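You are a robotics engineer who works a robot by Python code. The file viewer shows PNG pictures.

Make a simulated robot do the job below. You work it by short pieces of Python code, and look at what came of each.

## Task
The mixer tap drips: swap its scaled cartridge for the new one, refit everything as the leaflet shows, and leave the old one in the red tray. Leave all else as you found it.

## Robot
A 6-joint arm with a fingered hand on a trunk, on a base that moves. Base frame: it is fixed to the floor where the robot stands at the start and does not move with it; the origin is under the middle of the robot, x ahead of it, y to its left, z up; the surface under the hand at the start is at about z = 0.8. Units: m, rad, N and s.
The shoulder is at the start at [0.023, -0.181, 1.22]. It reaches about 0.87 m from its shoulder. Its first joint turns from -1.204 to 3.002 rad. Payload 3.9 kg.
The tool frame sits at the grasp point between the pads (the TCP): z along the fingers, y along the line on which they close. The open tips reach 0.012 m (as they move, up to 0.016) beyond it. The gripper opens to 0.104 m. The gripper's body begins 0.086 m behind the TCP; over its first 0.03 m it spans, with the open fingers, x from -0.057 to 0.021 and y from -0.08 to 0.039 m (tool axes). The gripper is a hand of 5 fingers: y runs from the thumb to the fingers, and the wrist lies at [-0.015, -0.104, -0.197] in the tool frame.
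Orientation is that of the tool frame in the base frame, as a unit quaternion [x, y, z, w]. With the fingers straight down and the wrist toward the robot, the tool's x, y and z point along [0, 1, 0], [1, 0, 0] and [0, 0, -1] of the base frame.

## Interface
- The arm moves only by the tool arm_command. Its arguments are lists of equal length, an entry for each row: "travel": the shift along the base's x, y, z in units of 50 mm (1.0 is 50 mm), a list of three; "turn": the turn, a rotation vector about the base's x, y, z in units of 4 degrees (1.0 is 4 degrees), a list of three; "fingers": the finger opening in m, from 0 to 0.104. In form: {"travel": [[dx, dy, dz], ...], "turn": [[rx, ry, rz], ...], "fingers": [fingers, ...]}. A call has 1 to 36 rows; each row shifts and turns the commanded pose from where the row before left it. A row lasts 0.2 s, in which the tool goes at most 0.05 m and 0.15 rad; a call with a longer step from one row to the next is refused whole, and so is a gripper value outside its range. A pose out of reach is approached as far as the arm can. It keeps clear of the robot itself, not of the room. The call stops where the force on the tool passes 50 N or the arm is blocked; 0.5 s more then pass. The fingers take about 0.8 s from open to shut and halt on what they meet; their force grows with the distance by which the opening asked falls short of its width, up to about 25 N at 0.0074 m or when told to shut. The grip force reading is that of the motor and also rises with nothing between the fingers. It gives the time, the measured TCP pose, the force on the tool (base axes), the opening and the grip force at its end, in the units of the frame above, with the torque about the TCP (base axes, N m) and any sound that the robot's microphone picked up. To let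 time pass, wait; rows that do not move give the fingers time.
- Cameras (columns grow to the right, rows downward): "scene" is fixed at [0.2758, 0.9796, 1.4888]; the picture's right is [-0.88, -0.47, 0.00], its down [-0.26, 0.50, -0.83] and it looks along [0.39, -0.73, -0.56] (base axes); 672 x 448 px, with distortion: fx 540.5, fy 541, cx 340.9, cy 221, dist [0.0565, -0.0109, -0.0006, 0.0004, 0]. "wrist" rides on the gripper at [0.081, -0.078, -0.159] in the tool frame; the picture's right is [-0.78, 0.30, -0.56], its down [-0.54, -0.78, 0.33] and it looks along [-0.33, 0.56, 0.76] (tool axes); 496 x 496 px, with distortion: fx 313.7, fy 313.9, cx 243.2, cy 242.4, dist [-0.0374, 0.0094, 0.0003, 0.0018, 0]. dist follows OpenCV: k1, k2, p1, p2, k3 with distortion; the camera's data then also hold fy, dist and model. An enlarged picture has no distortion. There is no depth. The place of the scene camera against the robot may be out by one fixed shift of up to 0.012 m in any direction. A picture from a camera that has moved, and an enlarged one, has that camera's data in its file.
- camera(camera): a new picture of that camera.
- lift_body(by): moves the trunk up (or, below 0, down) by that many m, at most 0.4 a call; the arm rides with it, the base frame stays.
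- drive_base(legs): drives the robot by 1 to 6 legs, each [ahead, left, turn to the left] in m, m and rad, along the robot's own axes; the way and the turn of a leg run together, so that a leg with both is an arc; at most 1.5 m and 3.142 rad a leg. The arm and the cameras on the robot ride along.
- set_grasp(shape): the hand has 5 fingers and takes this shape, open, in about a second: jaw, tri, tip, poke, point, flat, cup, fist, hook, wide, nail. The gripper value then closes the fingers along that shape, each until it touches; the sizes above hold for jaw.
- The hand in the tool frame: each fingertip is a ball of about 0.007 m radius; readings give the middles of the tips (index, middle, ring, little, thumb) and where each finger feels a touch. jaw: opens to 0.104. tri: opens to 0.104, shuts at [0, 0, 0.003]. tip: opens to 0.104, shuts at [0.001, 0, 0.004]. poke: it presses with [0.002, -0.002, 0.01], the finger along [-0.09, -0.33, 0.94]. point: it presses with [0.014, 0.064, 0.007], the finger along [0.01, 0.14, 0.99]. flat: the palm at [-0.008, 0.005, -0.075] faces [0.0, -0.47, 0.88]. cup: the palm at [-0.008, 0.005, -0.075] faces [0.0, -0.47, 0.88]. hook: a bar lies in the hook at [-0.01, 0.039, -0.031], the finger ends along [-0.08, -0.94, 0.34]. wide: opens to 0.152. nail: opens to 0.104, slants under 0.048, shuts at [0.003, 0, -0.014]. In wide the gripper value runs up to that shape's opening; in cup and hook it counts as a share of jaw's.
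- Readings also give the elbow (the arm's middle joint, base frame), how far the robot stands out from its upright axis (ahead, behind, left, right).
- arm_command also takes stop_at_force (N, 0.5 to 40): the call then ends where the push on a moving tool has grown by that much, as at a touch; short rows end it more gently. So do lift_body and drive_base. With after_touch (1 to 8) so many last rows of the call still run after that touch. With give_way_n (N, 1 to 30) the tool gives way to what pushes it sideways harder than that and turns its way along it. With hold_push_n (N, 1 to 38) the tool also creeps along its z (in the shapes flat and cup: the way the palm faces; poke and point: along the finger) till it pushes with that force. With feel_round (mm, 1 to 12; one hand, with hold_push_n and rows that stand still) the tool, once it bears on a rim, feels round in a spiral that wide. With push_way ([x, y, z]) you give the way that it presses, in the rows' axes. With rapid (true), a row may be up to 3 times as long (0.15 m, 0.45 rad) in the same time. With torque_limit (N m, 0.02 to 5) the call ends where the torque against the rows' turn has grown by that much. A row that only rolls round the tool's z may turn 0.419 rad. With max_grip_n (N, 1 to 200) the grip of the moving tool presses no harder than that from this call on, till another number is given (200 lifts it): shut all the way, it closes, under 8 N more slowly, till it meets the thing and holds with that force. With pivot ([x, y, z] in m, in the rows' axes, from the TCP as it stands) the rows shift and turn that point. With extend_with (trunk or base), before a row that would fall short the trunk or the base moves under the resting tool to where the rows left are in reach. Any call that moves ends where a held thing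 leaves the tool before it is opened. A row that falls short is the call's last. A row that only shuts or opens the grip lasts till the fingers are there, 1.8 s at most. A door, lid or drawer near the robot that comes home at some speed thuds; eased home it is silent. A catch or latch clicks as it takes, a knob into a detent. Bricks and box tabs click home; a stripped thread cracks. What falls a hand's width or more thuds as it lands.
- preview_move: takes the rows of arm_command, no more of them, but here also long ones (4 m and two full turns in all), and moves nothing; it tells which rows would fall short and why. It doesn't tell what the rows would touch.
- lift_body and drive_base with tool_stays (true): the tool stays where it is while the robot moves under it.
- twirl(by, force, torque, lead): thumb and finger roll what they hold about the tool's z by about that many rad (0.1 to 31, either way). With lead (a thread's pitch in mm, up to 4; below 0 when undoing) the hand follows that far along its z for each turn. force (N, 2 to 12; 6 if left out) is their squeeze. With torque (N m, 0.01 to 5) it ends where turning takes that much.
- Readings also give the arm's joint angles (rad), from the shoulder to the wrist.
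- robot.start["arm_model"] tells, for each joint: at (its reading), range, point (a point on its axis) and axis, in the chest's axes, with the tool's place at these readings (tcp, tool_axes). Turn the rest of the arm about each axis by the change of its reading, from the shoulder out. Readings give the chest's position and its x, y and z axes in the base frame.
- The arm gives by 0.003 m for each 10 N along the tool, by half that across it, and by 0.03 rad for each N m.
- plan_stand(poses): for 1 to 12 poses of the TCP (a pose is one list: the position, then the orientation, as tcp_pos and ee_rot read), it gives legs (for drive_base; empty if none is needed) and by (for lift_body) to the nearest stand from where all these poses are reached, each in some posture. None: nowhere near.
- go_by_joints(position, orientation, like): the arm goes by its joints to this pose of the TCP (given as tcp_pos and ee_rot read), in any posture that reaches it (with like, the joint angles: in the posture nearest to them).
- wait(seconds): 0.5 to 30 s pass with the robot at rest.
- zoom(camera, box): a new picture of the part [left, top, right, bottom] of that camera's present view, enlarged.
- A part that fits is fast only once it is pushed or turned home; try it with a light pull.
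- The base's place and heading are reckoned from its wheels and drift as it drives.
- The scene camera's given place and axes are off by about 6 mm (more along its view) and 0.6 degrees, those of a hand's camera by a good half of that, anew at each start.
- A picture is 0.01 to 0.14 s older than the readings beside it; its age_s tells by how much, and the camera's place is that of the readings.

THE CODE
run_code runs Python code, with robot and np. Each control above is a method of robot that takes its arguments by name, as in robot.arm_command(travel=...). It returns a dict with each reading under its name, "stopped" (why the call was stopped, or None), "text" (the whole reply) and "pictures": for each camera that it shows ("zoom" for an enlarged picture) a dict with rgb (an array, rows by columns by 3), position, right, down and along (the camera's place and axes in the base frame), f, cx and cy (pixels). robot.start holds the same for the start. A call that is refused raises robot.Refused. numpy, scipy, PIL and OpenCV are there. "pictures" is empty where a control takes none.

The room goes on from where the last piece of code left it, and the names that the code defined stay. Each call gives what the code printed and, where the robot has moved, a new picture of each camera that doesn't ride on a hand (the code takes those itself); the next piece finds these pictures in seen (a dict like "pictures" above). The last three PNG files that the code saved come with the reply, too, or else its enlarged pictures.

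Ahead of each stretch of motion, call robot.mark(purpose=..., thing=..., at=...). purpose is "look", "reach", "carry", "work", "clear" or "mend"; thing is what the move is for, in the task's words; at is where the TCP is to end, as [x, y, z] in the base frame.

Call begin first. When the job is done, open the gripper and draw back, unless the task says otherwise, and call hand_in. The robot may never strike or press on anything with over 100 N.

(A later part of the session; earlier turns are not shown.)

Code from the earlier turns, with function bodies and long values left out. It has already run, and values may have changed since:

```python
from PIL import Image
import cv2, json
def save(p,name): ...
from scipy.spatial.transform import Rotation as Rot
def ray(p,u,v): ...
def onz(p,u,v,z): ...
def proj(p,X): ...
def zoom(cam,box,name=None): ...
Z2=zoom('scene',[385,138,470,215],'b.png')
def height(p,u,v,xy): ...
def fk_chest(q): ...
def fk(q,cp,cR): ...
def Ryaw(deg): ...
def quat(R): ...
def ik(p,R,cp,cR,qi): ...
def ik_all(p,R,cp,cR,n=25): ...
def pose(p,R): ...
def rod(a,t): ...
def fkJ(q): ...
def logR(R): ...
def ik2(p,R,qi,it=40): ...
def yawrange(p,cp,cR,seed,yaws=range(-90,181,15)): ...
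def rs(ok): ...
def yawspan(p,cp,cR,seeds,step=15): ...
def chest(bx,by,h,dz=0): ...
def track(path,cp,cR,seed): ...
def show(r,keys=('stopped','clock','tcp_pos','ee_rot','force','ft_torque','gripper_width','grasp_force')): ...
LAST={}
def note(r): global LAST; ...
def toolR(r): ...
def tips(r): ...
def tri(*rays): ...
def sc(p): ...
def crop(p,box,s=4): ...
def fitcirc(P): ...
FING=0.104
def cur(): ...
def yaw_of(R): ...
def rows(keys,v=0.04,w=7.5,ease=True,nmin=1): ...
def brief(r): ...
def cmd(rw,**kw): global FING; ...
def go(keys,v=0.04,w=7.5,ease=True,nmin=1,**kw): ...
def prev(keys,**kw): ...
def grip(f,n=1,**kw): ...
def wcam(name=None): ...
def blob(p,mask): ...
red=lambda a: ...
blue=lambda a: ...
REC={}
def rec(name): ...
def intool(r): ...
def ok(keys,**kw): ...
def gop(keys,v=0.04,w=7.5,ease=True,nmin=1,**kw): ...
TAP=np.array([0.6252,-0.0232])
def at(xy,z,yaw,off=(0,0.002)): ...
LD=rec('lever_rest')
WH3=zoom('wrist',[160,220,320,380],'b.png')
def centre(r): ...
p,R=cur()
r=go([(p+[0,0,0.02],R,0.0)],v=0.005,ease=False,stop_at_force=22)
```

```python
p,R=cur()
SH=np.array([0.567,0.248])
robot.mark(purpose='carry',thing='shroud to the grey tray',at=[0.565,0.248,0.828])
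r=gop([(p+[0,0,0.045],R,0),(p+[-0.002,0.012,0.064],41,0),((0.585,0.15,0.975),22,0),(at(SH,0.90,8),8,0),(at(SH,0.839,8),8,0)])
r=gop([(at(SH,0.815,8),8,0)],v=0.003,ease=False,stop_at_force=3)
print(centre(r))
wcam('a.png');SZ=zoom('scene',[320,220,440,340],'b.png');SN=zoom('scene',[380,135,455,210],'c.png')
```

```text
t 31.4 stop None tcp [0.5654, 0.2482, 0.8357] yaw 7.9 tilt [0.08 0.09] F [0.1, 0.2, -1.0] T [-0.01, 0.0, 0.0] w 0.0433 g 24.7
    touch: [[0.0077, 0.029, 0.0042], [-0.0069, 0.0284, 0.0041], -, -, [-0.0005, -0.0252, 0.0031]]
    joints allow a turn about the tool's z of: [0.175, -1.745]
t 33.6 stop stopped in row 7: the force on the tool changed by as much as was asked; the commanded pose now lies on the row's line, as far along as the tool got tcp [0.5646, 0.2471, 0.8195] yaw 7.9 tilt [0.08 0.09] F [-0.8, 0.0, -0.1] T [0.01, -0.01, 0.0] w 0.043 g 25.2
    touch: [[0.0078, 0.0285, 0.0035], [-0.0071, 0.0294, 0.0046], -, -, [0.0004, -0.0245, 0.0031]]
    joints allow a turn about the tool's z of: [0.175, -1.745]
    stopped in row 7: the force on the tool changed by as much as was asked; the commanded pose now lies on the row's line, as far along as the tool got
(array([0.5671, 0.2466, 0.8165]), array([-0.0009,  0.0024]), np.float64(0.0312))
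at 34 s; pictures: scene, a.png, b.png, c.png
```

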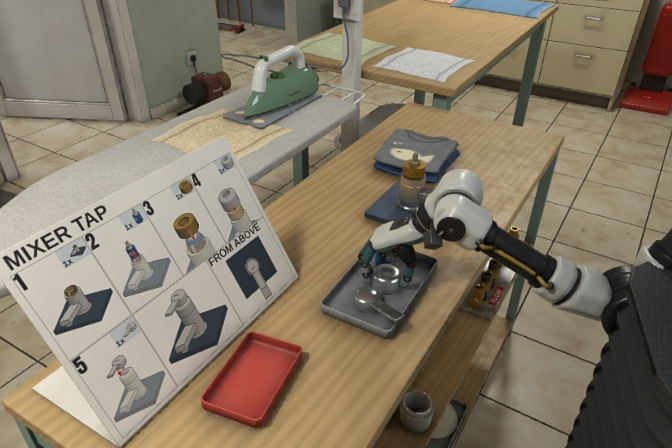

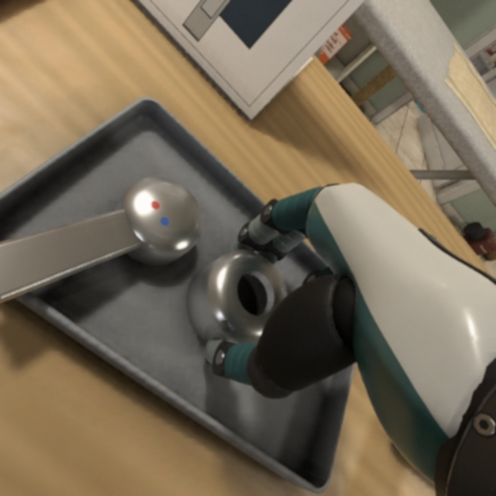

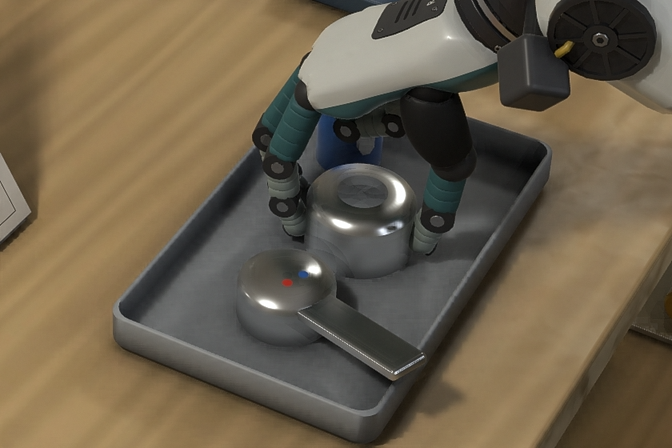

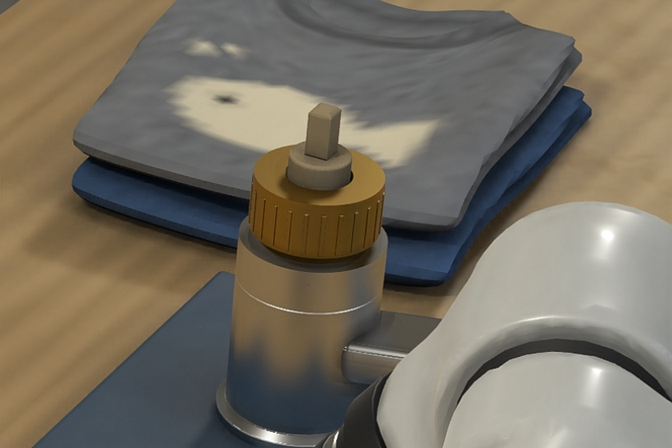

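```python
rec('shroud_down');CZ_sh=zoom('wrist',[110,160,220,270])
TAP=np.array([0.6255,-0.0230])
print('dots', [height(sc(Z2),u,v,xy) for u,v,xy in [(279,73,(0.6195,-0.018)),(290,62.5,(0.619,-0.028))]])
for n,(u,v) in dict(nut_top=(319,177),nl=(252,175),nr=(386,179),nbl=(249,226),nbr=(382,230),body_l=(239,236),body_r=(387,240),collar=(321,155),stem=(325,109)).items(): print(n,height(sc(SN),u,v,TAP))
```

```text
dots [array([ 0.6202, -0.0178,  0.9581]), array([ 0.6197, -0.0278,  0.9581])]
nut_top [ 0.626  -0.0228  0.9202]
nl [ 0.6489 -0.0142  0.9193]
nr [ 0.6029 -0.0303  0.9216]
nbl [ 0.6486 -0.0143  0.8979]
nbr [ 0.6025 -0.0304  0.9004]
body_l [ 0.6518 -0.0131  0.8935]
body_r [ 0.6004 -0.031   0.8964]
collar [ 0.626  -0.0228  0.9292]
stem [ 0.6259 -0.0228  0.948 ]
at 34 s; pictures: 102_zoom.png, 103_zoom.png
```

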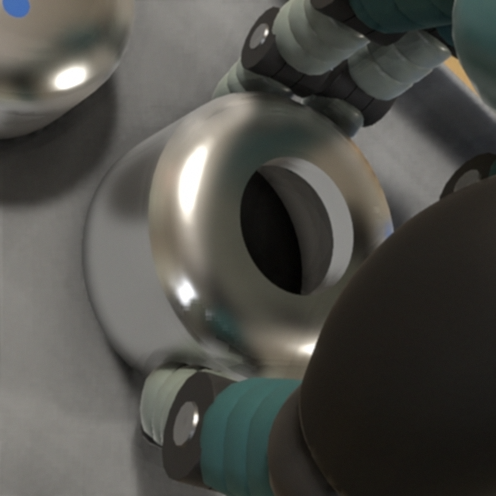

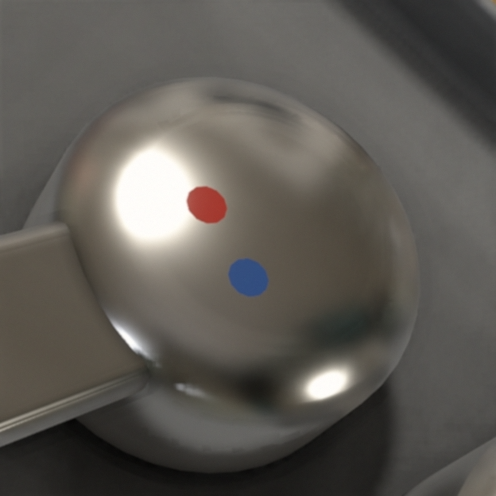

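```python
p,R=cur()
robot.mark(purpose='clear',thing='shroud in the grey tray',at=[float(p[0]),float(p[1]),0.88])
r=grip(0.07)
rec('shroud_rest')
robot.mark(purpose='reach',thing='brass nut',at=[0.6255,-0.021,0.914])
Y0=-80
r=gop([((p[0],p[1],0.875),8,0.072),((0.585,0.17,0.955),0,0.072),((0.62,0.02,0.99),-55,0.074),(at(TAP,0.965,Y0+5),Y0+5,0.074),(at(TAP,0.914,Y0),Y0,0.070)],w=8)
print(r['fingertips'],r['joint angles'])
W4=wcam('a.png');WH4=zoom('wrist',[160,220,320,380],'b.png');SZ=zoom('scene',[370,115,470,215],'c.png')
```

```text
t 35.0 stop None tcp [0.563, 0.2459, 0.8191] yaw 7.9 tilt [0.08 0.09] F [0.1, 0.1, 0.2] T [0.0, -0.01, -0.04] w 0.0728 g 0.0
    mean force: [-0.35, 0.03, 0.27]
    joints allow a turn about the tool's z of: [0.175, -1.745]
t 39.1 stop None tcp [0.6262, -0.0198, 0.914] yaw -79.9 tilt [-0.09 -0.24] F [-0.1, 1.0, -0.1] T [0.02, 0.04, 0.0] w 0.069 g 0.1
    joints allow a turn about the tool's z of: [0.349, -2.967]
[[0.0088, 0.0411, 0.0037], [-0.0094, 0.0417, 0.0043], [-0.0254, -0.0073, -0.055], [-0.0359, -0.0085, -0.062], [0.0006, -0.0423, 0.0029]] [0.681, 0.356, 0.0, 1.332, -0.379, -1.876, 1.299]
at 39 s; pictures: scene, a.png, b.png, c.png
```

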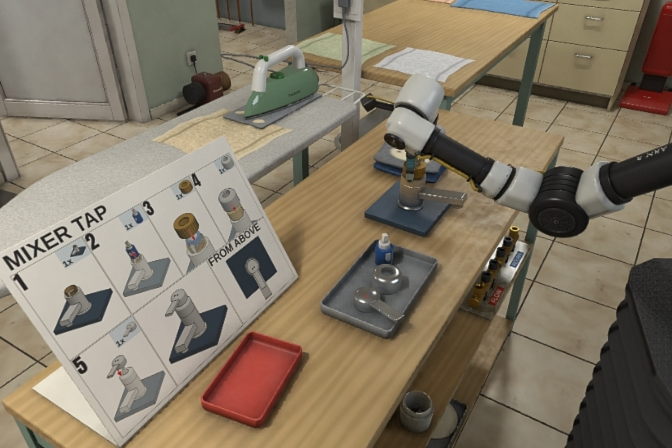

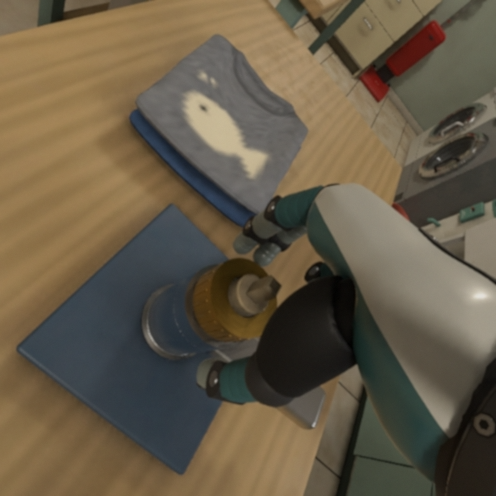

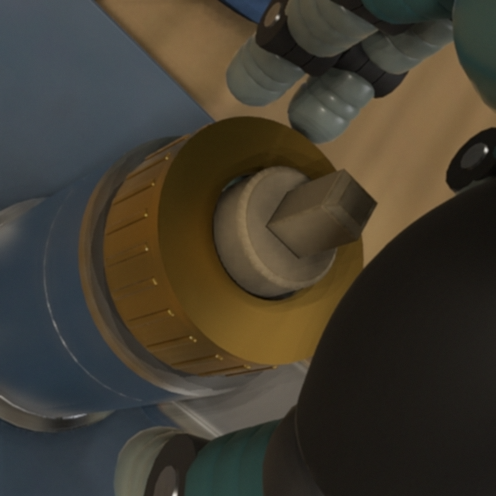

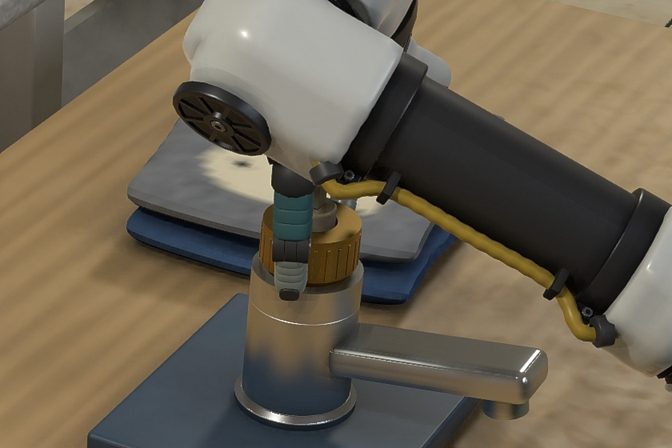

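```python
robot.mark(purpose='work',thing='brass nut: unscrew',at=[0.6255,-0.023,0.915])
r=grip(0.0);print(centre(r),r['fingertips']);rec('nut_seat')
def spin(deg,n,dz=0.0,f=0.0,c=None,ease=False,**kw):
    """turn about the vertical through c (xy) by deg in n rows"""
    p,R=cur();c=p[:2] if c is None else np.array(c)
    wt=np.ones(n)
    if ease and n>=4: wt[0]=0.5;wt[-1]=0.5
    s=np.r_[0,np.cumsum(wt)/wt.sum()]
    P=np.array([np.r_[c+Rot.from_euler('z',deg*k,degrees=True).as_matrix()[:2,:2]@(p[:2]-c),p[2]+dz*k] for k in s])
    return cmd(dict(travel=(np.diff(P,axis=0)/0.05).tolist(),turn=[[0,0,float(d*deg/4)] for d in np.diff(s)],fingers=[f]*n),**kw)
pk=0
for k in range(5):
    r=spin(3,1,c=TAP)
    tz=abs(r['ft_torque'][2])
    if tz<pk-0.04 or (k>=1 and tz<0.08): break
    pk=max(pk,tz)
print(r['fingertips'])
WH5=zoom('wrist',[160,220,320,380],'b.png');save(REC['nut_seat']['z'],'a.png')
```

```text
t 41.2 stop None tcp [0.6265, -0.0207, 0.9155] yaw -79.9 tilt [-0.09 -0.24] F [0.3, -1.0, -0.3] T [0.03, 0.01, -0.05] w 0.0388 g 25.4
    mean force: [0.13, -0.83, 0.07]
    touch: [[0.0082, 0.0252, 0.0038], [-0.0078, 0.025, 0.003], -, -, [0.0003, -0.0208, 0.0023]]
    joints allow a turn about the tool's z of: [0.349, -2.967]
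(array([ 0.6246, -0.0243,  0.9125]), array([-0.0025,  0.0032]), np.float64(0.0283)) [[0.0089, 0.0291, 0.004], [-0.0091, 0.0307, 0.0032], [-0.0255, -0.0073, -0.0597], [-0.0359, -0.0079, -0.0668], [0.0017, -0.0248, 0.0036]]
t 42.4 stop None tcp [0.6265, -0.0209, 0.9157] yaw -77.4 tilt [-0.11 -0.01] F [-0.1, 0.3, 0.4] T [0.0, 0.02, -0.03] w 0.0385 g 25.2
    touch: [[0.0078, 0.0237, 0.0044], [-0.0076, 0.0259, 0.0035], -, -, [-0.0002, -0.0216, 0.0028]]
    joints allow a turn about the tool's z of: [0.524, -2.967]
t 42.8 stop None tcp [0.626, -0.0203, 0.9129] yaw -74.5 tilt [-0.36  0.07] F [2.7, 1.2, -0.8] T [0.01, -0.02, -0.05] w 0.0376 g 24.7
    touch: [[0.008, 0.0233, 0.0034], [-0.0069, 0.0248, 0.0044], -, -, [0.0001, -0.0209, 0.0025]]
    joints allow a turn about the tool's z of: [0.524, -2.967]
[[0.0088, 0.0281, 0.0042], [-0.0073, 0.029, 0.004], [-0.0249, -0.0051, -0.0658], [-0.0366, -0.0046, -0.0717], [0.0017, -0.0248, 0.0036]]
at 43 s; pictures: scene, b.png, a.png
```

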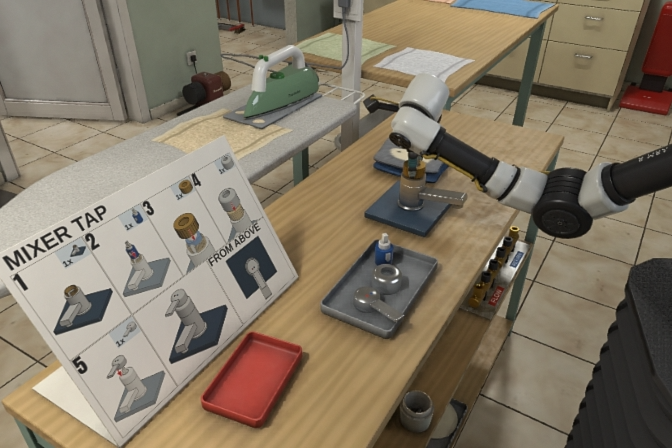

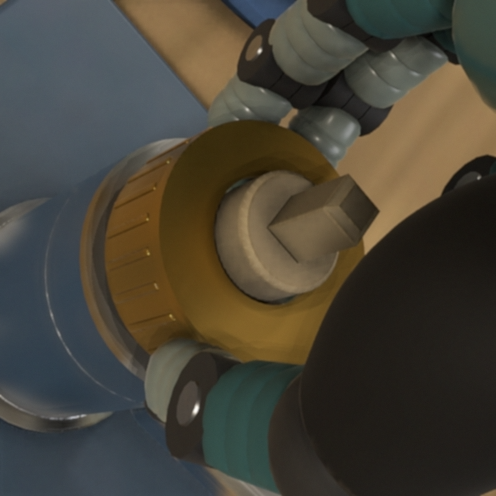

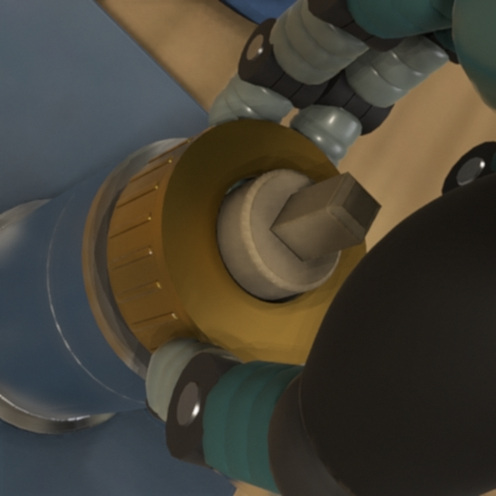

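```python
r=spin(150,19,dz=0.002,c=TAP,ease=True,torque_limit=0.9)
print(centre(r),r['fingertips'])
WH6=zoom('wrist',[160,220,320,380],'a.png');SN2=zoom('scene',[380,135,455,210],'b.png')
```

```text
t 46.9 stop None tcp [0.6247, -0.0245, 0.9151] yaw 76.2 tilt [ 0.1  -0.13] F [-0.2, -0.5, -1.1] T [0.01, -0.02, -0.03] w 0.0369 g 25.0
    touch: [[0.0072, 0.0239, 0.0041], [-0.0061, 0.024, 0.0035], -, -, [0.0008, -0.0211, 0.0028]]
    joints allow a turn about the tool's z of: [3.142, -0.349]
(array([ 0.6269, -0.0224,  0.9121]), array([-0.0017,  0.0026]), np.float64(0.0276)) [[0.0088, 0.0281, 0.0042], [-0.0089, 0.0292, 0.0036], [-0.0251, -0.0039, -0.0656], [-0.0366, -0.0046, -0.0717], [0.0019, -0.0248, 0.0027]]
at 47 s; pictures: scene, a.png, b.png
```

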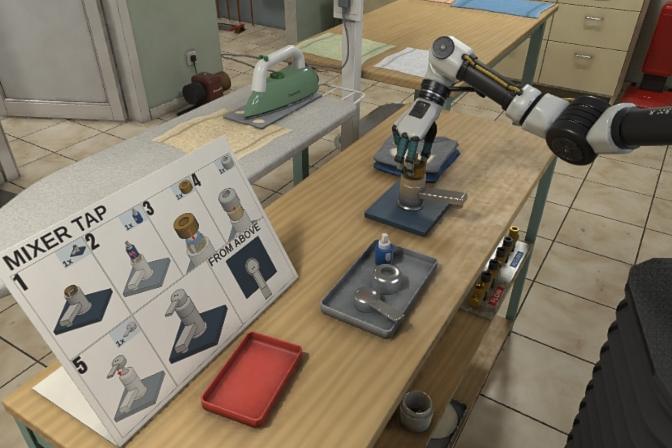

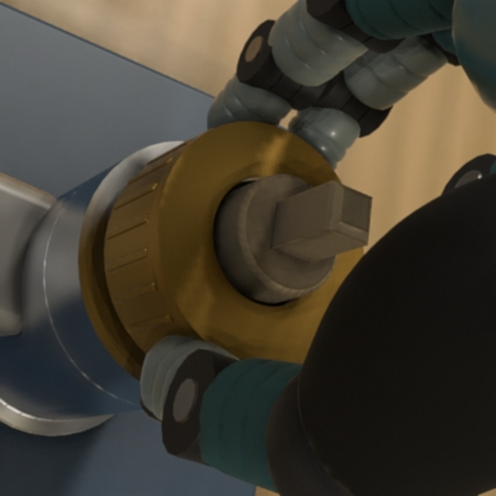

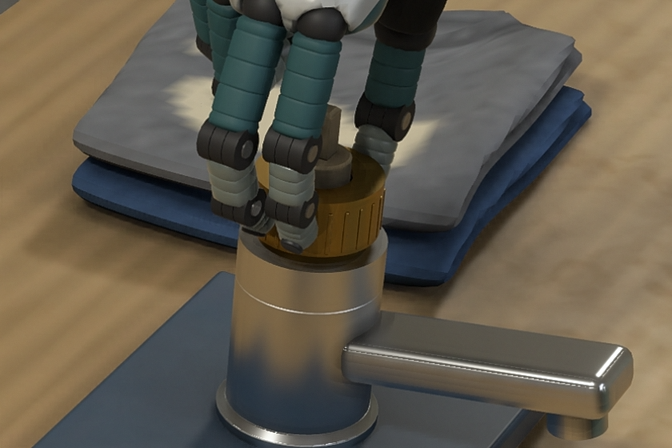

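```python
YA,YB=-82,76
def swing(to_yaw,z,fo=0.068,off=(0,0.0025),c=None,close=True,**kw):
    """open, roll to the new yaw, close again"""
    c=TAP if c is None else c
    p,R=cur();d=to_yaw-yaw_of(R);n=int(np.ceil(abs(d)/19))+1
    wt=np.ones(n);wt[0]=wt[-1]=0.5;wt/=wt.sum()
    tgt=at(c,z,to_yaw,off);mid=np.r_[c,z]
    err=Rot.from_matrix(Ryaw(to_yaw)@(Rot.from_euler('z',d,degrees=True).as_matrix()@R).T).as_rotvec()
    tr=[[0,0,0],((mid-p)/0.05).tolist()]+[[0,0,0]]*n+[((tgt-mid)/0.05).tolist()]
    tu=[[0,0,0],[0,0,0]]+[[0,0,float(d*k/4)] for k in wt]+[(np.degrees(err)/4).tolist()]
    f=[fo]*(n+2)+[fo-0.008]
    if close: tr+=[[0,0,0]];tu+=[[0,0,0]];f+=[0.0]
    return cmd(dict(travel=tr,turn=tu,fingers=f),**kw)
def tug(dz=0.004,F=4):
    p,R=cur();r=go([(p+[0,0,dz],R,0.0)],v=0.002,ease=False,stop_at_force=F);return r
robot.mark(purpose='work',thing='brass nut: unscrew',at=[0.6255,-0.023,0.917])
r=swing(YA,0.9155);print(centre(r))
if r['stopped'] is None:
    r=spin(YB-YA,20,dz=0.0014,c=TAP,ease=True,torque_limit=0.9);print(centre(r))
WH6=zoom('wrist',[160,220,320,380],'a.png');SN3=zoom('scene',[380,135,455,210],'b.png')
```

```text
t 52.2 stop None tcp [0.6248, -0.0221, 0.9175] yaw -82.2 tilt [-0.36  0.21] F [0.9, -1.4, 0.5] T [0.05, -0.01, 0.0] w 0.0379 g 25.1
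    touch: [[0.0069, 0.0245, 0.004], [-0.0065, 0.0239, 0.0042], -, -, [-0.0001, -0.0214, 0.0027]]
    joints allow a turn about the tool's z of: [0.349, -3.142]
(array([ 0.6243, -0.0242,  0.9145]), array([-0.0007,  0.002 ]), np.float64(0.0278))
t 56.6 stop None tcp [0.6277, -0.0231, 0.9184] yaw 75.8 tilt [0.13 0.1 ] F [1.3, -2.0, -0.2] T [0.0, -0.01, -0.05] w 0.0363 g 25.1
    touch: [[0.007, 0.024, 0.004], [-0.0076, 0.0227, 0.0043], -, -, [-0.001, -0.0223, 0.0035]]
    joints allow a turn about the tool's z of: [3.142, -0.349]
(array([ 0.6282, -0.0225,  0.9154]), array([-0.0004,  0.0007]), np.float64(0.0278))
at 57 s; pictures: scene, a.png, b.png
```

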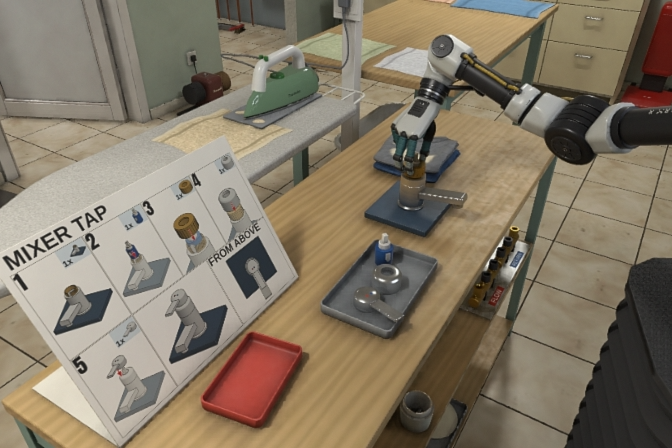

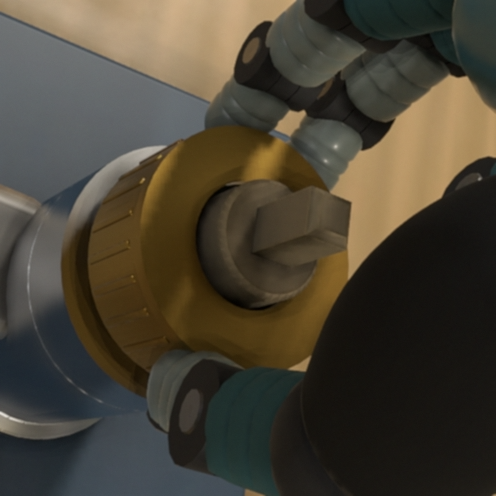

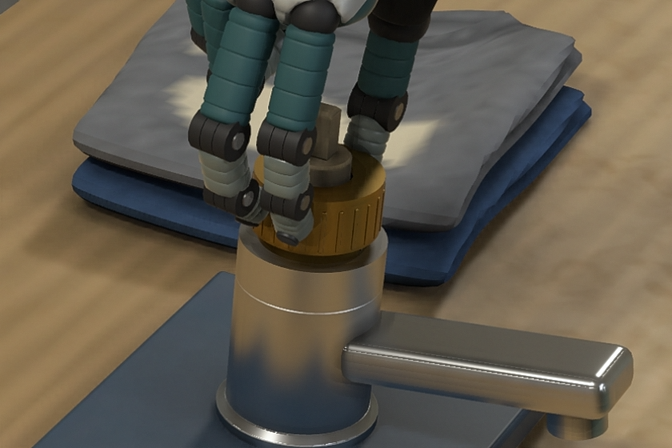

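```python
CP=np.array(LAST['tcp_pos']);CR=toolR(LAST);CV=np.ones(3)*0.0008**2;CRV=0.004**2
LOG=[]
def cur(): return CP.copy(),CR.copy()
def cmd(rw,**kw):
    global FING,CP,CR,CV,CRV
    r=note(robot.arm_command(**rw,**kw));FING=rw['fingers'][-1]
    tr=np.array(rw['travel'],float)*0.05;m=np.array(r['tcp_pos']);Rm=toolR(r);F=np.array(r['force'])
    Rn=CR.copy()
    for t in rw['turn']: Rn=Rot.from_rotvec(np.radians(4*np.array(t,float))).as_matrix()@Rn
    Pn=CP+tr.sum(0)
    odd=r['stopped'] is not None or 'out of reach' in r['text'] or any(k in kw for k in('hold_push_n','give_way_n','feel_round'))
    mv=np.ones(3)*0.0008**2+(F*0.0002)**2
    m2=m-F*np.array([0.00015,0.00015,0.0003])
    if odd:
        d=np.abs(tr).sum(0);CV=CV+np.where(d>0.001,1e-4,0)+(np.array([0,0,1e-4]) if 'hold_push_n' in kw else 0)+(1e-4 if ('feel_round' in kw or 'give_way_n' in kw) else 0)
        if np.abs(rw['turn']).sum()>0.3: CRV+=1.0
    CV=CV+0.00012**2;CRV+=0.0005**2
    k=CV/(CV+mv);inn=m2-Pn;CP=Pn+k*inn;CV=(1-k)*CV
    e=Rot.from_matrix(Rm@Rn.T).as_rotvec();kr=CRV/(CRV+0.004**2);CR=Rot.from_rotvec(kr*e).as_matrix()@Rn;CRV*=1-kr
    LOG.append((rw,kw,r));brief(r);print('    est',CP.round(4),'yaw %.1f'%yaw_of(CR),'innov mm',(inn*1000).round(1))
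    return r
robot.mark(purpose='work',thing='brass nut: unscrew',at=[0.6255,-0.023,0.918])
r=tug()
if r['stopped']:
    r=swing(YA,0.917);print(centre(r))
    if r['stopped'] is None:
        r=spin(YB-YA,20,dz=0.0013,c=TAP,ease=True,torque_limit=0.9);print(centre(r))
WH6=zoom('wrist',[160,220,320,380],'a.png');SN4=zoom('scene',[380,135,455,210],'b.png')
```

```text
t 57.9 stop stopped in row 3: the force on the tool changed by as much as was asked; the commanded pose now lies on the row's line, as far along as the tool got tcp [0.6279, -0.0231, 0.9185] yaw 75.6 tilt [0.01 0.11] F [0.5, -1.7, -0.1] T [-0.05, 0.0, -0.01] w 0.0358 g 25.2
    touch: [[0.0082, 0.0245, 0.0037], [-0.0084, 0.0226, 0.0042], -, -, [0.0004, -0.0223, 0.0031]]
    joints allow a turn about the tool's z of: [3.142, -0.349]
    stopped in row 3: the force on the tool changed by as much as was asked; the commanded pose now lies on the row's line, as far along as the tool got
    est [ 0.6278 -0.023   0.9186] yaw 75.7 innov mm [ 0.1  0.3 -3.9]
t 63.1 stop None tcp [0.6236, -0.0204, 0.9174] yaw -82.0 tilt [0.1  0.24] F [-0.5, -1.1, 0.6] T [-0.05, -0.01, -0.05] w 0.0374 g 25.0
    touch: [[0.0077, 0.0262, 0.0042], [-0.0081, 0.0234, 0.0038], -, -, [-0.0002, -0.0193, 0.0029]]
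    joints allow a turn about the tool's z of: [0.349, -3.142]
    est [ 0.6246 -0.0204  0.9171] yaw -82.0 innov mm [-1.5  0.3  0.2]
(array([ 0.6269, -0.0222,  0.9144]), array([0.003 , 0.0023]), np.float64(0.028))
t 67.7 stop None tcp [0.6283, -0.0256, 0.9188] yaw 76.2 tilt [0.27 0.31] F [8.2, -1.7, 0.0] T [0.02, -0.05, -0.03] w 0.0357 g 24.7
    touch: [[0.0086, 0.0255, 0.0045], [-0.0082, 0.0219, 0.0039], -, -, [-0.0012, -0.021, 0.0025]]
    joints allow a turn about the tool's z of: [3.142, -0.349]
    est [ 0.6254 -0.0256  0.9185] yaw 76.1 innov mm [1.7 0.4 0.4]
(array([ 0.6234, -0.0222,  0.9158]), array([0.0056, 0.0021]), np.float64(0.0282))
at 68 s; pictures: scene, a.png, b.png
```

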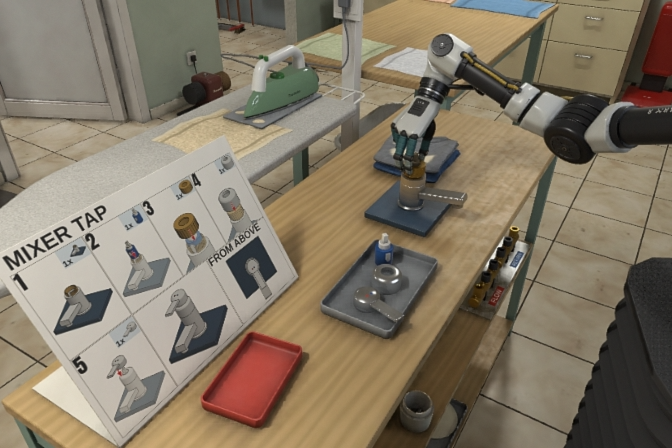

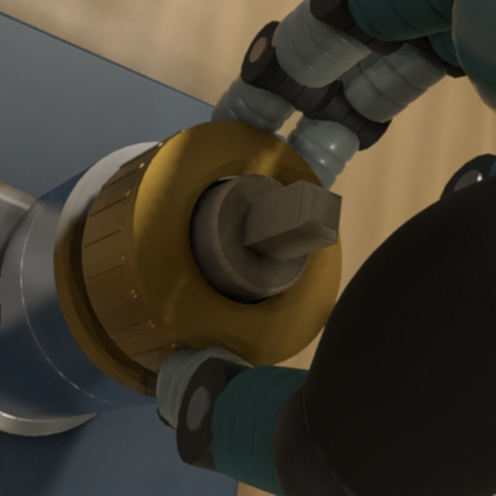

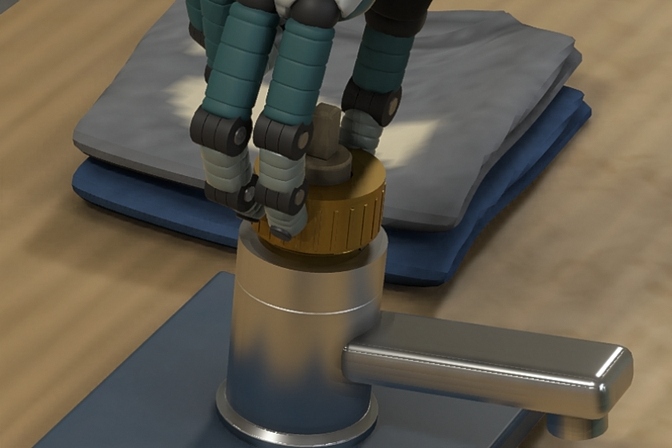

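```python
Rl=toolR(LAST);pl=np.array(LAST['tcp_pos'])
CAMP=Rl.T@(np.array(WH6['position'])-pl);CAMR=Rl.T@np.array([WH6['right'],WH6['down'],WH6['along']]).T
print(CAMP,CAMR.T)
def vcam(p,R,base=WH6,dc=np.zeros(3)):
    q=dict(base);M=R@CAMR;q.update(position=np.array(p)+R@(CAMP+dc),right=M[:,0],down=M[:,1],along=M[:,2]);return q
obs=[((0.6262,-0.0198,0.914),-79.9,(355,205)),((0.6265,-0.0207,0.9155),-79.9,(358,207)),((0.626,-0.0203,0.9129),-74.5,(356,208)),((0.6247,-0.0245,0.9151),76.2,(355,213)),((0.6277,-0.0231,0.9184),75.8,(336,217)),((0.6283,-0.0256,0.9188),76.2,(326,211))]
for p,y,uv in obs: print(y,onz(vcam(p,Ryaw(y)),*uv,0.948))
print(42,onz(WH3,374,198,0.948))
# seam circle on the body
for nm,P,pts in [('WH3',WH3,[(84,177),(57,220),(49,270),(58,320),(90,368),(150,399)]),('WH4',WH4,[(57,215),(44,270),(52,320),(75,360),(110,392)]),('WH6',WH6,[(35,215),(21,270),(30,325),(55,372),(95,405)])]:
    print(nm,fitcirc([onz(P,u,v,0.877) for u,v in pts])[:2])
import matplotlib
fig=np.hstack([cv2.resize(p['rgb'][80:330,220:420],None,fx=1.6,fy=1.6) for p in (SN,SN2,SN3,SN4)]);Image.fromarray(fig).save('a.png')
```

```text
[ 0.0822 -0.0784 -0.1605] [[-0.7769  0.2967 -0.5553]
 [-0.5349 -0.7762  0.3339]
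 [-0.3319  0.5565  0.7617]]
-79.9 [ 0.6273 -0.0213  0.948 ]
-79.9 [ 0.6261 -0.0235  0.948 ]
-74.5 [ 0.6272 -0.0206  0.948 ]
76.2 [ 0.6253 -0.0236  0.948 ]
75.8 [ 0.6267 -0.0226  0.948 ]
76.2 [ 0.6253 -0.0245  0.948 ]
42 [ 0.6263 -0.0252  0.948 ]
WH3 (array([ 0.625 , -0.0248]), np.float64(0.028023575342444304))
WH4 (array([ 0.624 , -0.0212]), np.float64(0.028482263656125478))
WH6 (array([ 0.6276, -0.0235]), np.float64(0.0309473409646737))
Traceback (most recent call last):
  File "code33", line 13, in <module>
    import matplotlib
ModuleNotFoundError: No module named 'matplotlib'
at 68 s; pictures: none, as the robot has not moved
```

```python
TAP=np.array([0.626,-0.0232])
fig=np.hstack([cv2.resize(p['rgb'][130:300,290:400],None,fx=3,fy=3,interpolation=cv2.INTER_CUBIC) for p in (SN,SN2,SN3,SN4)]);Image.fromarray(fig).save('a.png')
p,R=cur()
robot.mark(purpose='work',thing='brass nut: unscrew',at=[0.626,-0.023,0.921])
r=go([(p+[0,0,0.004],R,0.0)],v=0.002,ease=False,stop_at_force=4,max_grip_n=12)
print(centre(r))
```

```text
t 68.9 stop stopped in row 3: the force on the tool changed by as much as was asked; the commanded pose now lies on the row's line, as far along as the tool got tcp [0.6286, -0.0252, 0.9191] yaw 76.6 tilt [0.5  0.29] F [7.5, -0.1, -0.4] T [-0.04, -0.01, -0.01] w 0.0381 g 12.9
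    touch: [[0.0082, 0.0239, 0.0034], [-0.008, 0.0215, 0.0043], -, -, [0.0006, -0.0225, 0.003]]
    joints allow a turn about the tool's z of: [3.142, -0.349]
    stopped in row 3: the force on the tool changed by as much as was asked; the commanded pose now lies on the row's line, as far along as the tool got
    est [ 0.6256 -0.0255  0.9192] yaw 76.2 innov mm [ 2.   0.4 -3.3]
(array([ 0.6233, -0.0224,  0.9161]), array([0.0058, 0.0015]), np.float64(0.0288))
at 69 s; pictures: scene, a.png
```

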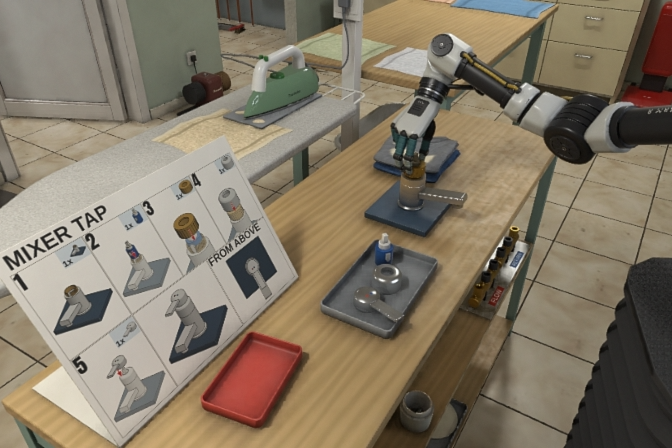

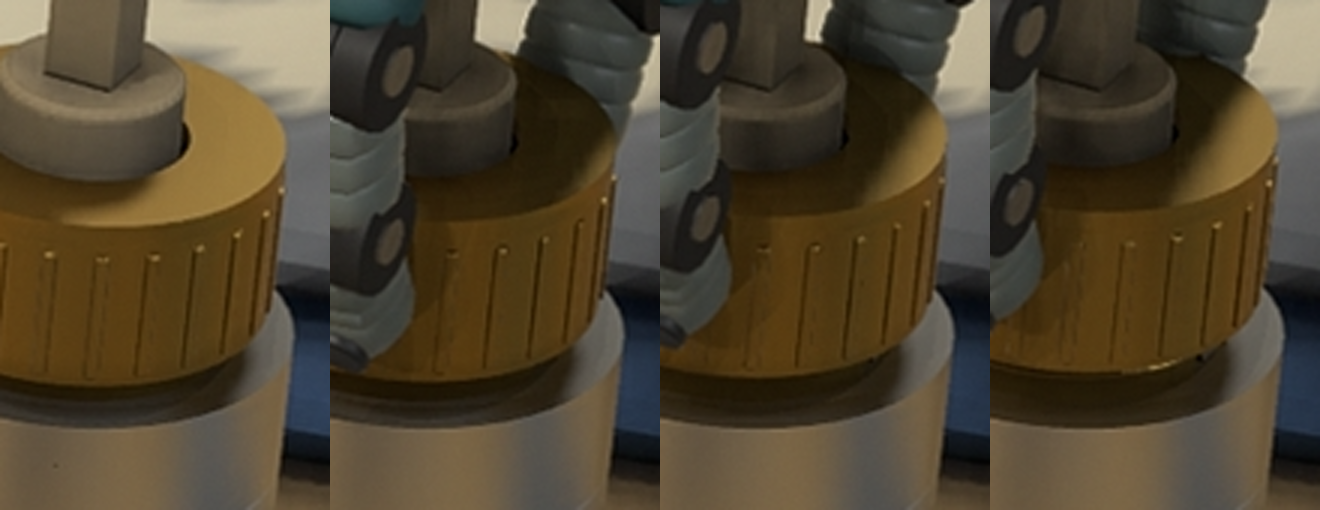

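```python
def roll_rows(d,step):
    n=int(np.ceil(abs(d)/step))+1;wt=np.ones(n);wt[0]=wt[-1]=0.5;wt/=wt.sum()
    return [[0,0,float(d*k/4)] for k in wt]
def regrip(y0,z,fo=0.066,**kw):
    p,R=cur();d=y0-yaw_of(R);tu=roll_rows(d,20)
    err=Rot.from_matrix(Ryaw(yaw_of(R))@R.T).as_rotvec()
    tr=[[0,0,0],((np.r_[TAP,z]-p)/0.05).tolist()]+[[0,0,0]]*(len(tu)+1)
    return cmd(dict(travel=tr,turn=[[0,0,0],(np.degrees(err)/4).tolist()]+tu+[[0,0,0]],fingers=[fo]*(len(tu)+1)+[fo-0.006,0.0]),**kw)
def stroke(y1,step=15,**kw):
    tu=roll_rows(y1-yaw_of(CR),step)
    return cmd(dict(travel=[[0,0,0]]*len(tu),turn=tu,fingers=[0.0]*len(tu)),**kw)
TURNED=472
robot.mark(purpose='work',thing='brass nut: unscrew',at=[0.626,-0.023,0.918])
r=regrip(YA,0.917,max_grip_n=12);print(centre(r))
if r['stopped'] is None:
    r=stroke(YB,torque_limit=0.6);print(centre(r));TURNED+=158
    if r['stopped'] is None: r=tug()
WH6=zoom('wrist',[160,220,320,380],'a.png');SN5=zoom('scene',[380,135,455,210],'b.png')
```

```text
t 74.5 stop None tcp [0.6254, -0.0232, 0.9178] yaw -81.7 tilt [0.11 0.01] F [-0.6, -0.2, -0.2] T [-0.04, 0.01, -0.02] w 0.039 g 12.1
    touch: [[0.008, 0.0225, 0.0036], [-0.007, 0.0206, 0.004], -, -, [0.0009, -0.0241, 0.0028]]
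    joints allow a turn about the tool's z of: [0.349, -3.142]
    est [ 0.6259 -0.0232  0.9174] yaw -82.0 innov mm [-0.5  0.   0.9]
(array([ 0.626 , -0.0222,  0.9148]), array([ 0.0007, -0.0009]), np.float64(0.0288))
t 77.3 stop None tcp [0.6262, -0.0232, 0.9184] yaw 76.2 tilt [0.13 0.1 ] F [5.4, -0.3, -0.8] T [0.0, 0.0, -0.05] w 0.04 g 11.7
    touch: [[0.0085, 0.0231, 0.0038], [-0.0076, 0.0216, 0.004], -, -, [0.0015, -0.023, 0.0028]]
    joints allow a turn about the tool's z of: [3.142, -0.349]
    est [ 0.6258 -0.0232  0.9178] yaw 76.0 innov mm [-0.5  0.   1.2]
(array([ 0.6255, -0.023 ,  0.9154]), array([0.0007, 0.0001]), np.float64(0.0279))
t 78.7 stop stopped in row 3: the force on the tool changed by as much as was asked; the commanded pose now lies on the row's line, as far along as the tool got tcp [0.6263, -0.0232, 0.9186] yaw 76.7 tilt [0.24 0.09] F [6.1, 0.2, -1.4] T [0.01, 0.0, -0.02] w 0.0391 g 12.2
    touch: [[0.0074, 0.0241, 0.0039], [-0.0074, 0.0214, 0.0041], -, -, [0.0005, -0.0232, 0.0034]]
    joints allow a turn about the tool's z of: [3.142, -0.349]
    stopped in row 3: the force on the tool changed by as much as was asked; the commanded pose now lies on the row's line, as far along as the tool got
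    est [ 0.6258 -0.0232  0.919 ] yaw 76.1 innov mm [-0.4 -0.  -2.8]
at 79 s; pictures: scene, a.png, b.png
```

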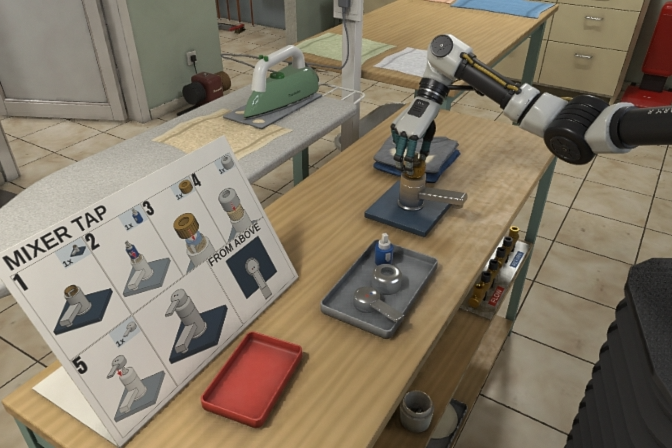

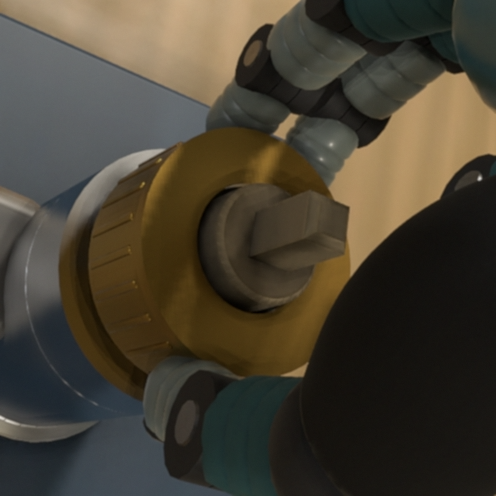

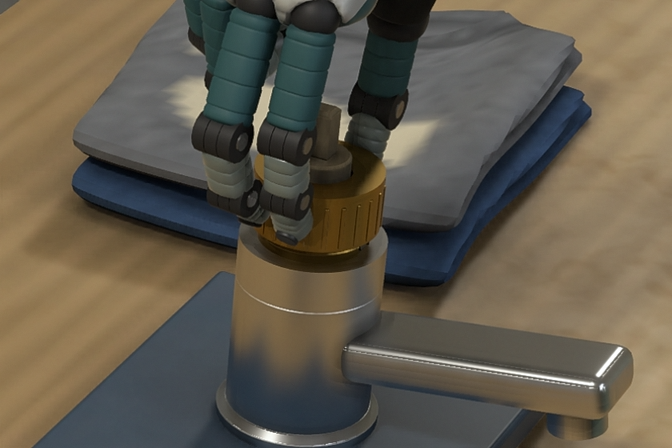

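```python
free=False
for k in range(3):
    r=regrip(YA,0.917+0.0006*(k+1))
    if r['stopped']: break
    r=stroke(YB,torque_limit=0.6);print(centre(r));TURNED+=158
    if r['stopped']: break
    r=tug()
    if r['stopped'] is None: free=True;break
print(TURNED,free)
WH6=zoom('wrist',[160,220,320,380],'a.png');SN6=zoom('scene',[380,135,455,210],'b.png')
```

```text
t 84.3 stop None tcp [0.6236, -0.024, 0.9197] yaw -81.9 tilt [0.23 0.02] F [-0.1, 1.2, -0.4] T [-0.03, 0.0, 0.02] w 0.0399 g 11.7
    touch: [[0.0063, 0.0218, 0.0038], [-0.0079, 0.0213, 0.0039], -, -, [-0.0002, -0.024, 0.0029]]
    joints allow a turn about the tool's z of: [0.349, -3.142]
    est [ 0.6255 -0.0233  0.9188] yaw -82.0 innov mm [-2.4 -1.   2.2]
t 87.1 stop None tcp [0.6267, -0.0243, 0.9195] yaw 76.0 tilt [ 0.11 -0.01] F [4.1, 2.0, 0.1] T [0.05, -0.04, -0.06] w 0.0399 g 12.1
    touch: [[0.0074, 0.0227, 0.0036], [-0.0085, 0.0227, 0.0037], -, -, [-0.0004, -0.0228, 0.0031]]
    joints allow a turn about the tool's z of: [3.142, -0.349]
    est [ 0.6255 -0.0235  0.919 ] yaw 76.0 innov mm [ 0.6 -1.3  0.7]
(array([ 0.6276, -0.0244,  0.9165]), array([-0.0009,  0.0001]), np.float64(0.0284))
t 88.3 stop stopped in row 3: the force on the tool changed by as much as was asked; the commanded pose now lies on the row's line, as far along as the tool got tcp [0.6266, -0.0242, 0.9198] yaw 76.1 tilt [0.24 0.09] F [3.4, 0.9, -1.0] T [0.02, 0.01, -0.02] w 0.0399 g 12.3
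    touch: [[0.0061, 0.0231, 0.0046], [-0.0089, 0.0227, 0.0041], -, -, [-0.0005, -0.0231, 0.003]]
    joints allow a turn about the tool's z of: [3.142, -0.349]
    stopped in row 3: the force on the tool changed by as much as was asked; the commanded pose now lies on the row's line, as far along as the tool got
    est [ 0.6256 -0.0236  0.9201] yaw 76.0 innov mm [ 0.6 -0.8 -2.9]
t 93.5 stop None tcp [0.6249, -0.0222, 0.9174] yaw -81.9 tilt [0.34 0.02] F [-0.2, -2.1, -0.5] T [0.03, 0.02, -0.01] w 0.042 g 11.5
    touch: [[0.0072, 0.0236, 0.004], [-0.0059, 0.021, 0.0035], -, -, [-0.0005, -0.0241, 0.0031]]
    joints allow a turn about the tool's z of: [0.349, -3.142]
    est [ 0.6258 -0.023   0.9179] yaw -82.0 innov mm [-1.1  1.3 -0.7]
t 96.5 stop None tcp [0.6275, -0.0233, 0.9186] yaw 75.8 tilt [-0.13 -0.1 ] F [4.9, 0.3, 0.6] T [0.06, -0.01, 0.0] w 0.0394 g 11.9
    touch: [[0.0073, 0.023, 0.0035], [-0.0073, 0.0224, 0.0044], -, -, [-0.0011, -0.0233, 0.0032]]
    joints allow a turn about the tool's z of: [3.142, -0.349]
    est [ 0.6259 -0.0231  0.9181] yaw 76.0 innov mm [ 1.  -0.3  0.6]
(array([ 0.6263, -0.0227,  0.9156]), array([0.0014, 0.0003]), np.float64(0.0288))
t 97.8 stop stopped in row 3: the force on the tool changed by as much as was asked; the commanded pose now lies on the row's line, as far along as the tool got tcp [0.6277, -0.0231, 0.9187] yaw 76.3 tilt [-0.11  0.01] F [3.8, 1.0, -0.4] T [0.01, -0.08, -0.03] w 0.0393 g 12.2
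    touch: [[0.0068, 0.0229, 0.005], [-0.007, 0.0235, 0.0043], -, -, [-0.0008, -0.0225, 0.0025]]
    joints allow a turn about the tool's z of: [3.142, -0.349]
    stopped in row 3: the force on the tool changed by as much as was asked; the commanded pose now lies on the row's line, as far along as the tool got
    est [ 0.626  -0.0231  0.9188] yaw 76.0 innov mm [ 1.3 -0.2 -3.2]
t 103.6 stop None tcp [0.6234, -0.0235, 0.9197] yaw -82.3 tilt [0.1  0.24] F [1.5, -0.2, 1.1] T [0.0, -0.03, -0.02] w 0.039 g 12.6
    touch: [[0.0078, 0.0222, 0.0043], [-0.007, 0.0207, 0.004], -, -, [0.0, -0.0245, 0.0034]]
    joints allow a turn about the tool's z of: [0.349, -3.142]
    est [ 0.6255 -0.0232  0.9191] yaw -82.0 innov mm [-2.8 -0.3  0.6]
t 106.4 stop None tcp [0.6276, -0.0218, 0.9191] yaw 75.9 tilt [ 0.1  -0.13] F [5.4, 0.7, 2.8] T [0.02, 0.01, 0.0] w 0.0402 g 12.1
    touch: [[0.0077, 0.0227, 0.0038], [-0.0069, 0.0224, 0.004], -, -, [-0.0002, -0.0228, 0.0027]]
    joints allow a turn about the tool's z of: [3.142, -0.349]
    est [ 0.6256 -0.0231  0.9189] yaw 76.0 innov mm [ 1.2  1.3 -0.8]
(array([ 0.6262, -0.0216,  0.9161]), array([ 0.0014, -0.0001]), np.float64(0.0279))
t 107.4 stop None tcp [0.6272, -0.0233, 0.9214] yaw 75.9 tilt [ 0.1  -0.13] F [4.9, 0.3, -1.1] T [-0.01, 0.0, 0.0] w 0.0396 g 11.9
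    touch: [[0.0074, 0.0218, 0.004], [-0.0068, 0.0212, 0.0043], -, -, [-0.0003, -0.0236, 0.0021]]
    joints allow a turn about the tool's z of: [3.142, -0.349]
    est [ 0.6257 -0.0231  0.9225] yaw 76.0 innov mm [ 0.8 -0.3 -1.1]
1104 True
at 107 s; pictures: scene, a.png, b.png
```

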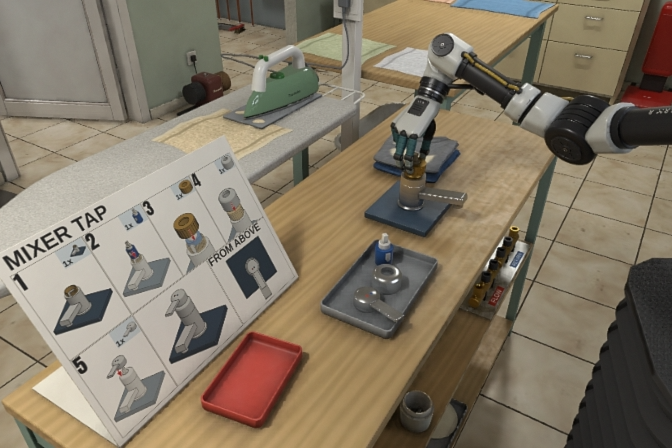

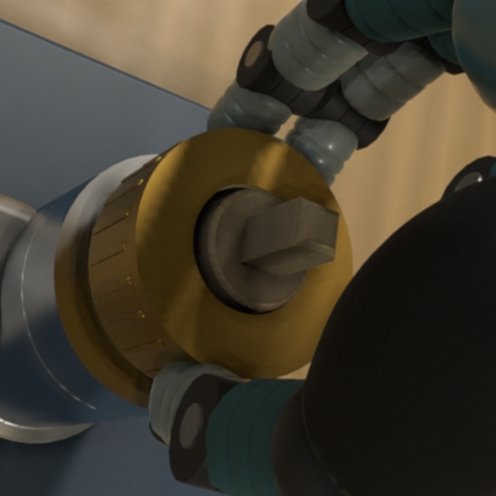

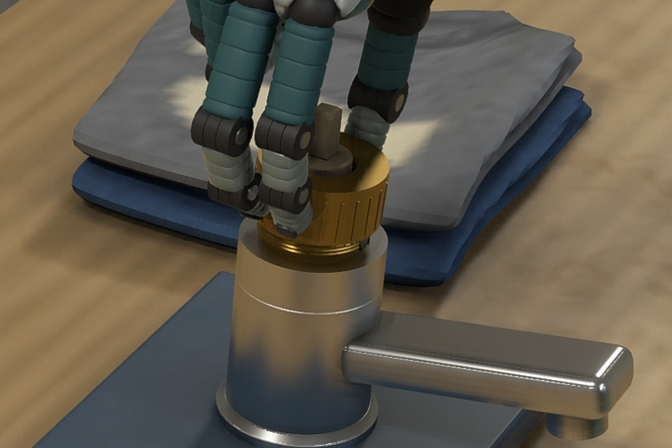

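```python
rec('nut_free')
p,R=cur()
NUT=np.array([0.57,0.1035])
robot.mark(purpose='carry',thing='brass nut to the bench',at=[0.57,0.1035,0.819])
r=go([(p+[0.0015,0,0.003],R,0),(p+[0.0015,0,0.014],R,0)],v=0.005,ease=False,stop_at_force=8)
if r['stopped'] is None:
    p,R=cur()
    r=gop([(p+[0,0,0.03],74,0),(p+[-0.003,0.012,0.05],66,0),((0.585,0.085,0.965),30,0),((*NUT,0.89),8,0),((*NUT,0.83),5,0)])
    r=gop([((*NUT,0.808),5,0)],v=0.003,ease=False,stop_at_force=3)
    print(centre(r))
wcam('a.png');SN7=zoom('scene',[380,135,455,210],'b.png');SZ=zoom('scene',[340,190,450,300],'c.png')
```

```text
t 108.6 stop None tcp [0.6276, -0.0241, 0.9348] yaw 75.8 tilt [-0.26 -0.2 ] F [-0.8, -0.4, -0.5] T [-0.01, 0.0, 0.0] w 0.0393 g 12.1
    touch: [[0.0084, 0.022, 0.0041], [-0.0078, 0.0211, 0.0039], -, -, [0.0021, -0.0238, 0.0033]]
    joints allow a turn about the tool's z of: [2.967, -0.349]
    est [ 0.6273 -0.0232  0.9362] yaw 75.9 innov mm [ 0.5 -0.9 -1.6]
t 112.6 stop None tcp [0.5693, 0.1034, 0.8282] yaw 4.9 tilt [-0.09  0.24] F [0.3, -0.1, -0.4] T [-0.02, -0.05, -0.01] w 0.0384 g 11.9
    touch: [[0.0084, 0.0226, 0.0047], [-0.0072, 0.0207, 0.0041], -, -, [0.0003, -0.0249, 0.0035]]
    joints allow a turn about the tool's z of: [1.745, -1.745]
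    est [0.5699 0.1035 0.8296] yaw 5.0 innov mm [-0.7 -0.1 -1.7]
t 114.6 stop stopped in row 8: the force on the tool changed by as much as was asked; the commanded pose now lies on the row's line, as far along as the tool got tcp [0.571, 0.1029, 0.8157] yaw 4.9 tilt [-0.09  0.24] F [-0.3, -0.7, 1.0] T [0.0, -0.02, 0.04] w 0.0391 g 12.1
    touch: [[0.0085, 0.0213, 0.0033], [-0.0074, 0.0215, 0.0038], -, -, [0.0008, -0.0243, 0.0033]]
    joints allow a turn about the tool's z of: [1.92, -1.92]
    stopped in row 8: the force on the tool changed by as much as was asked; the commanded pose now lies on the row's line, as far along as the tool got
    est [0.5702 0.1034 0.8154] yaw 5.0 innov mm [ 1.  -0.5  7.4]
(array([0.5698, 0.1052, 0.8127]), array([ 0.0024, -0.001 ]), np.float64(0.0281))
at 115 s; pictures: scene, a.png, b.png, c.png
```

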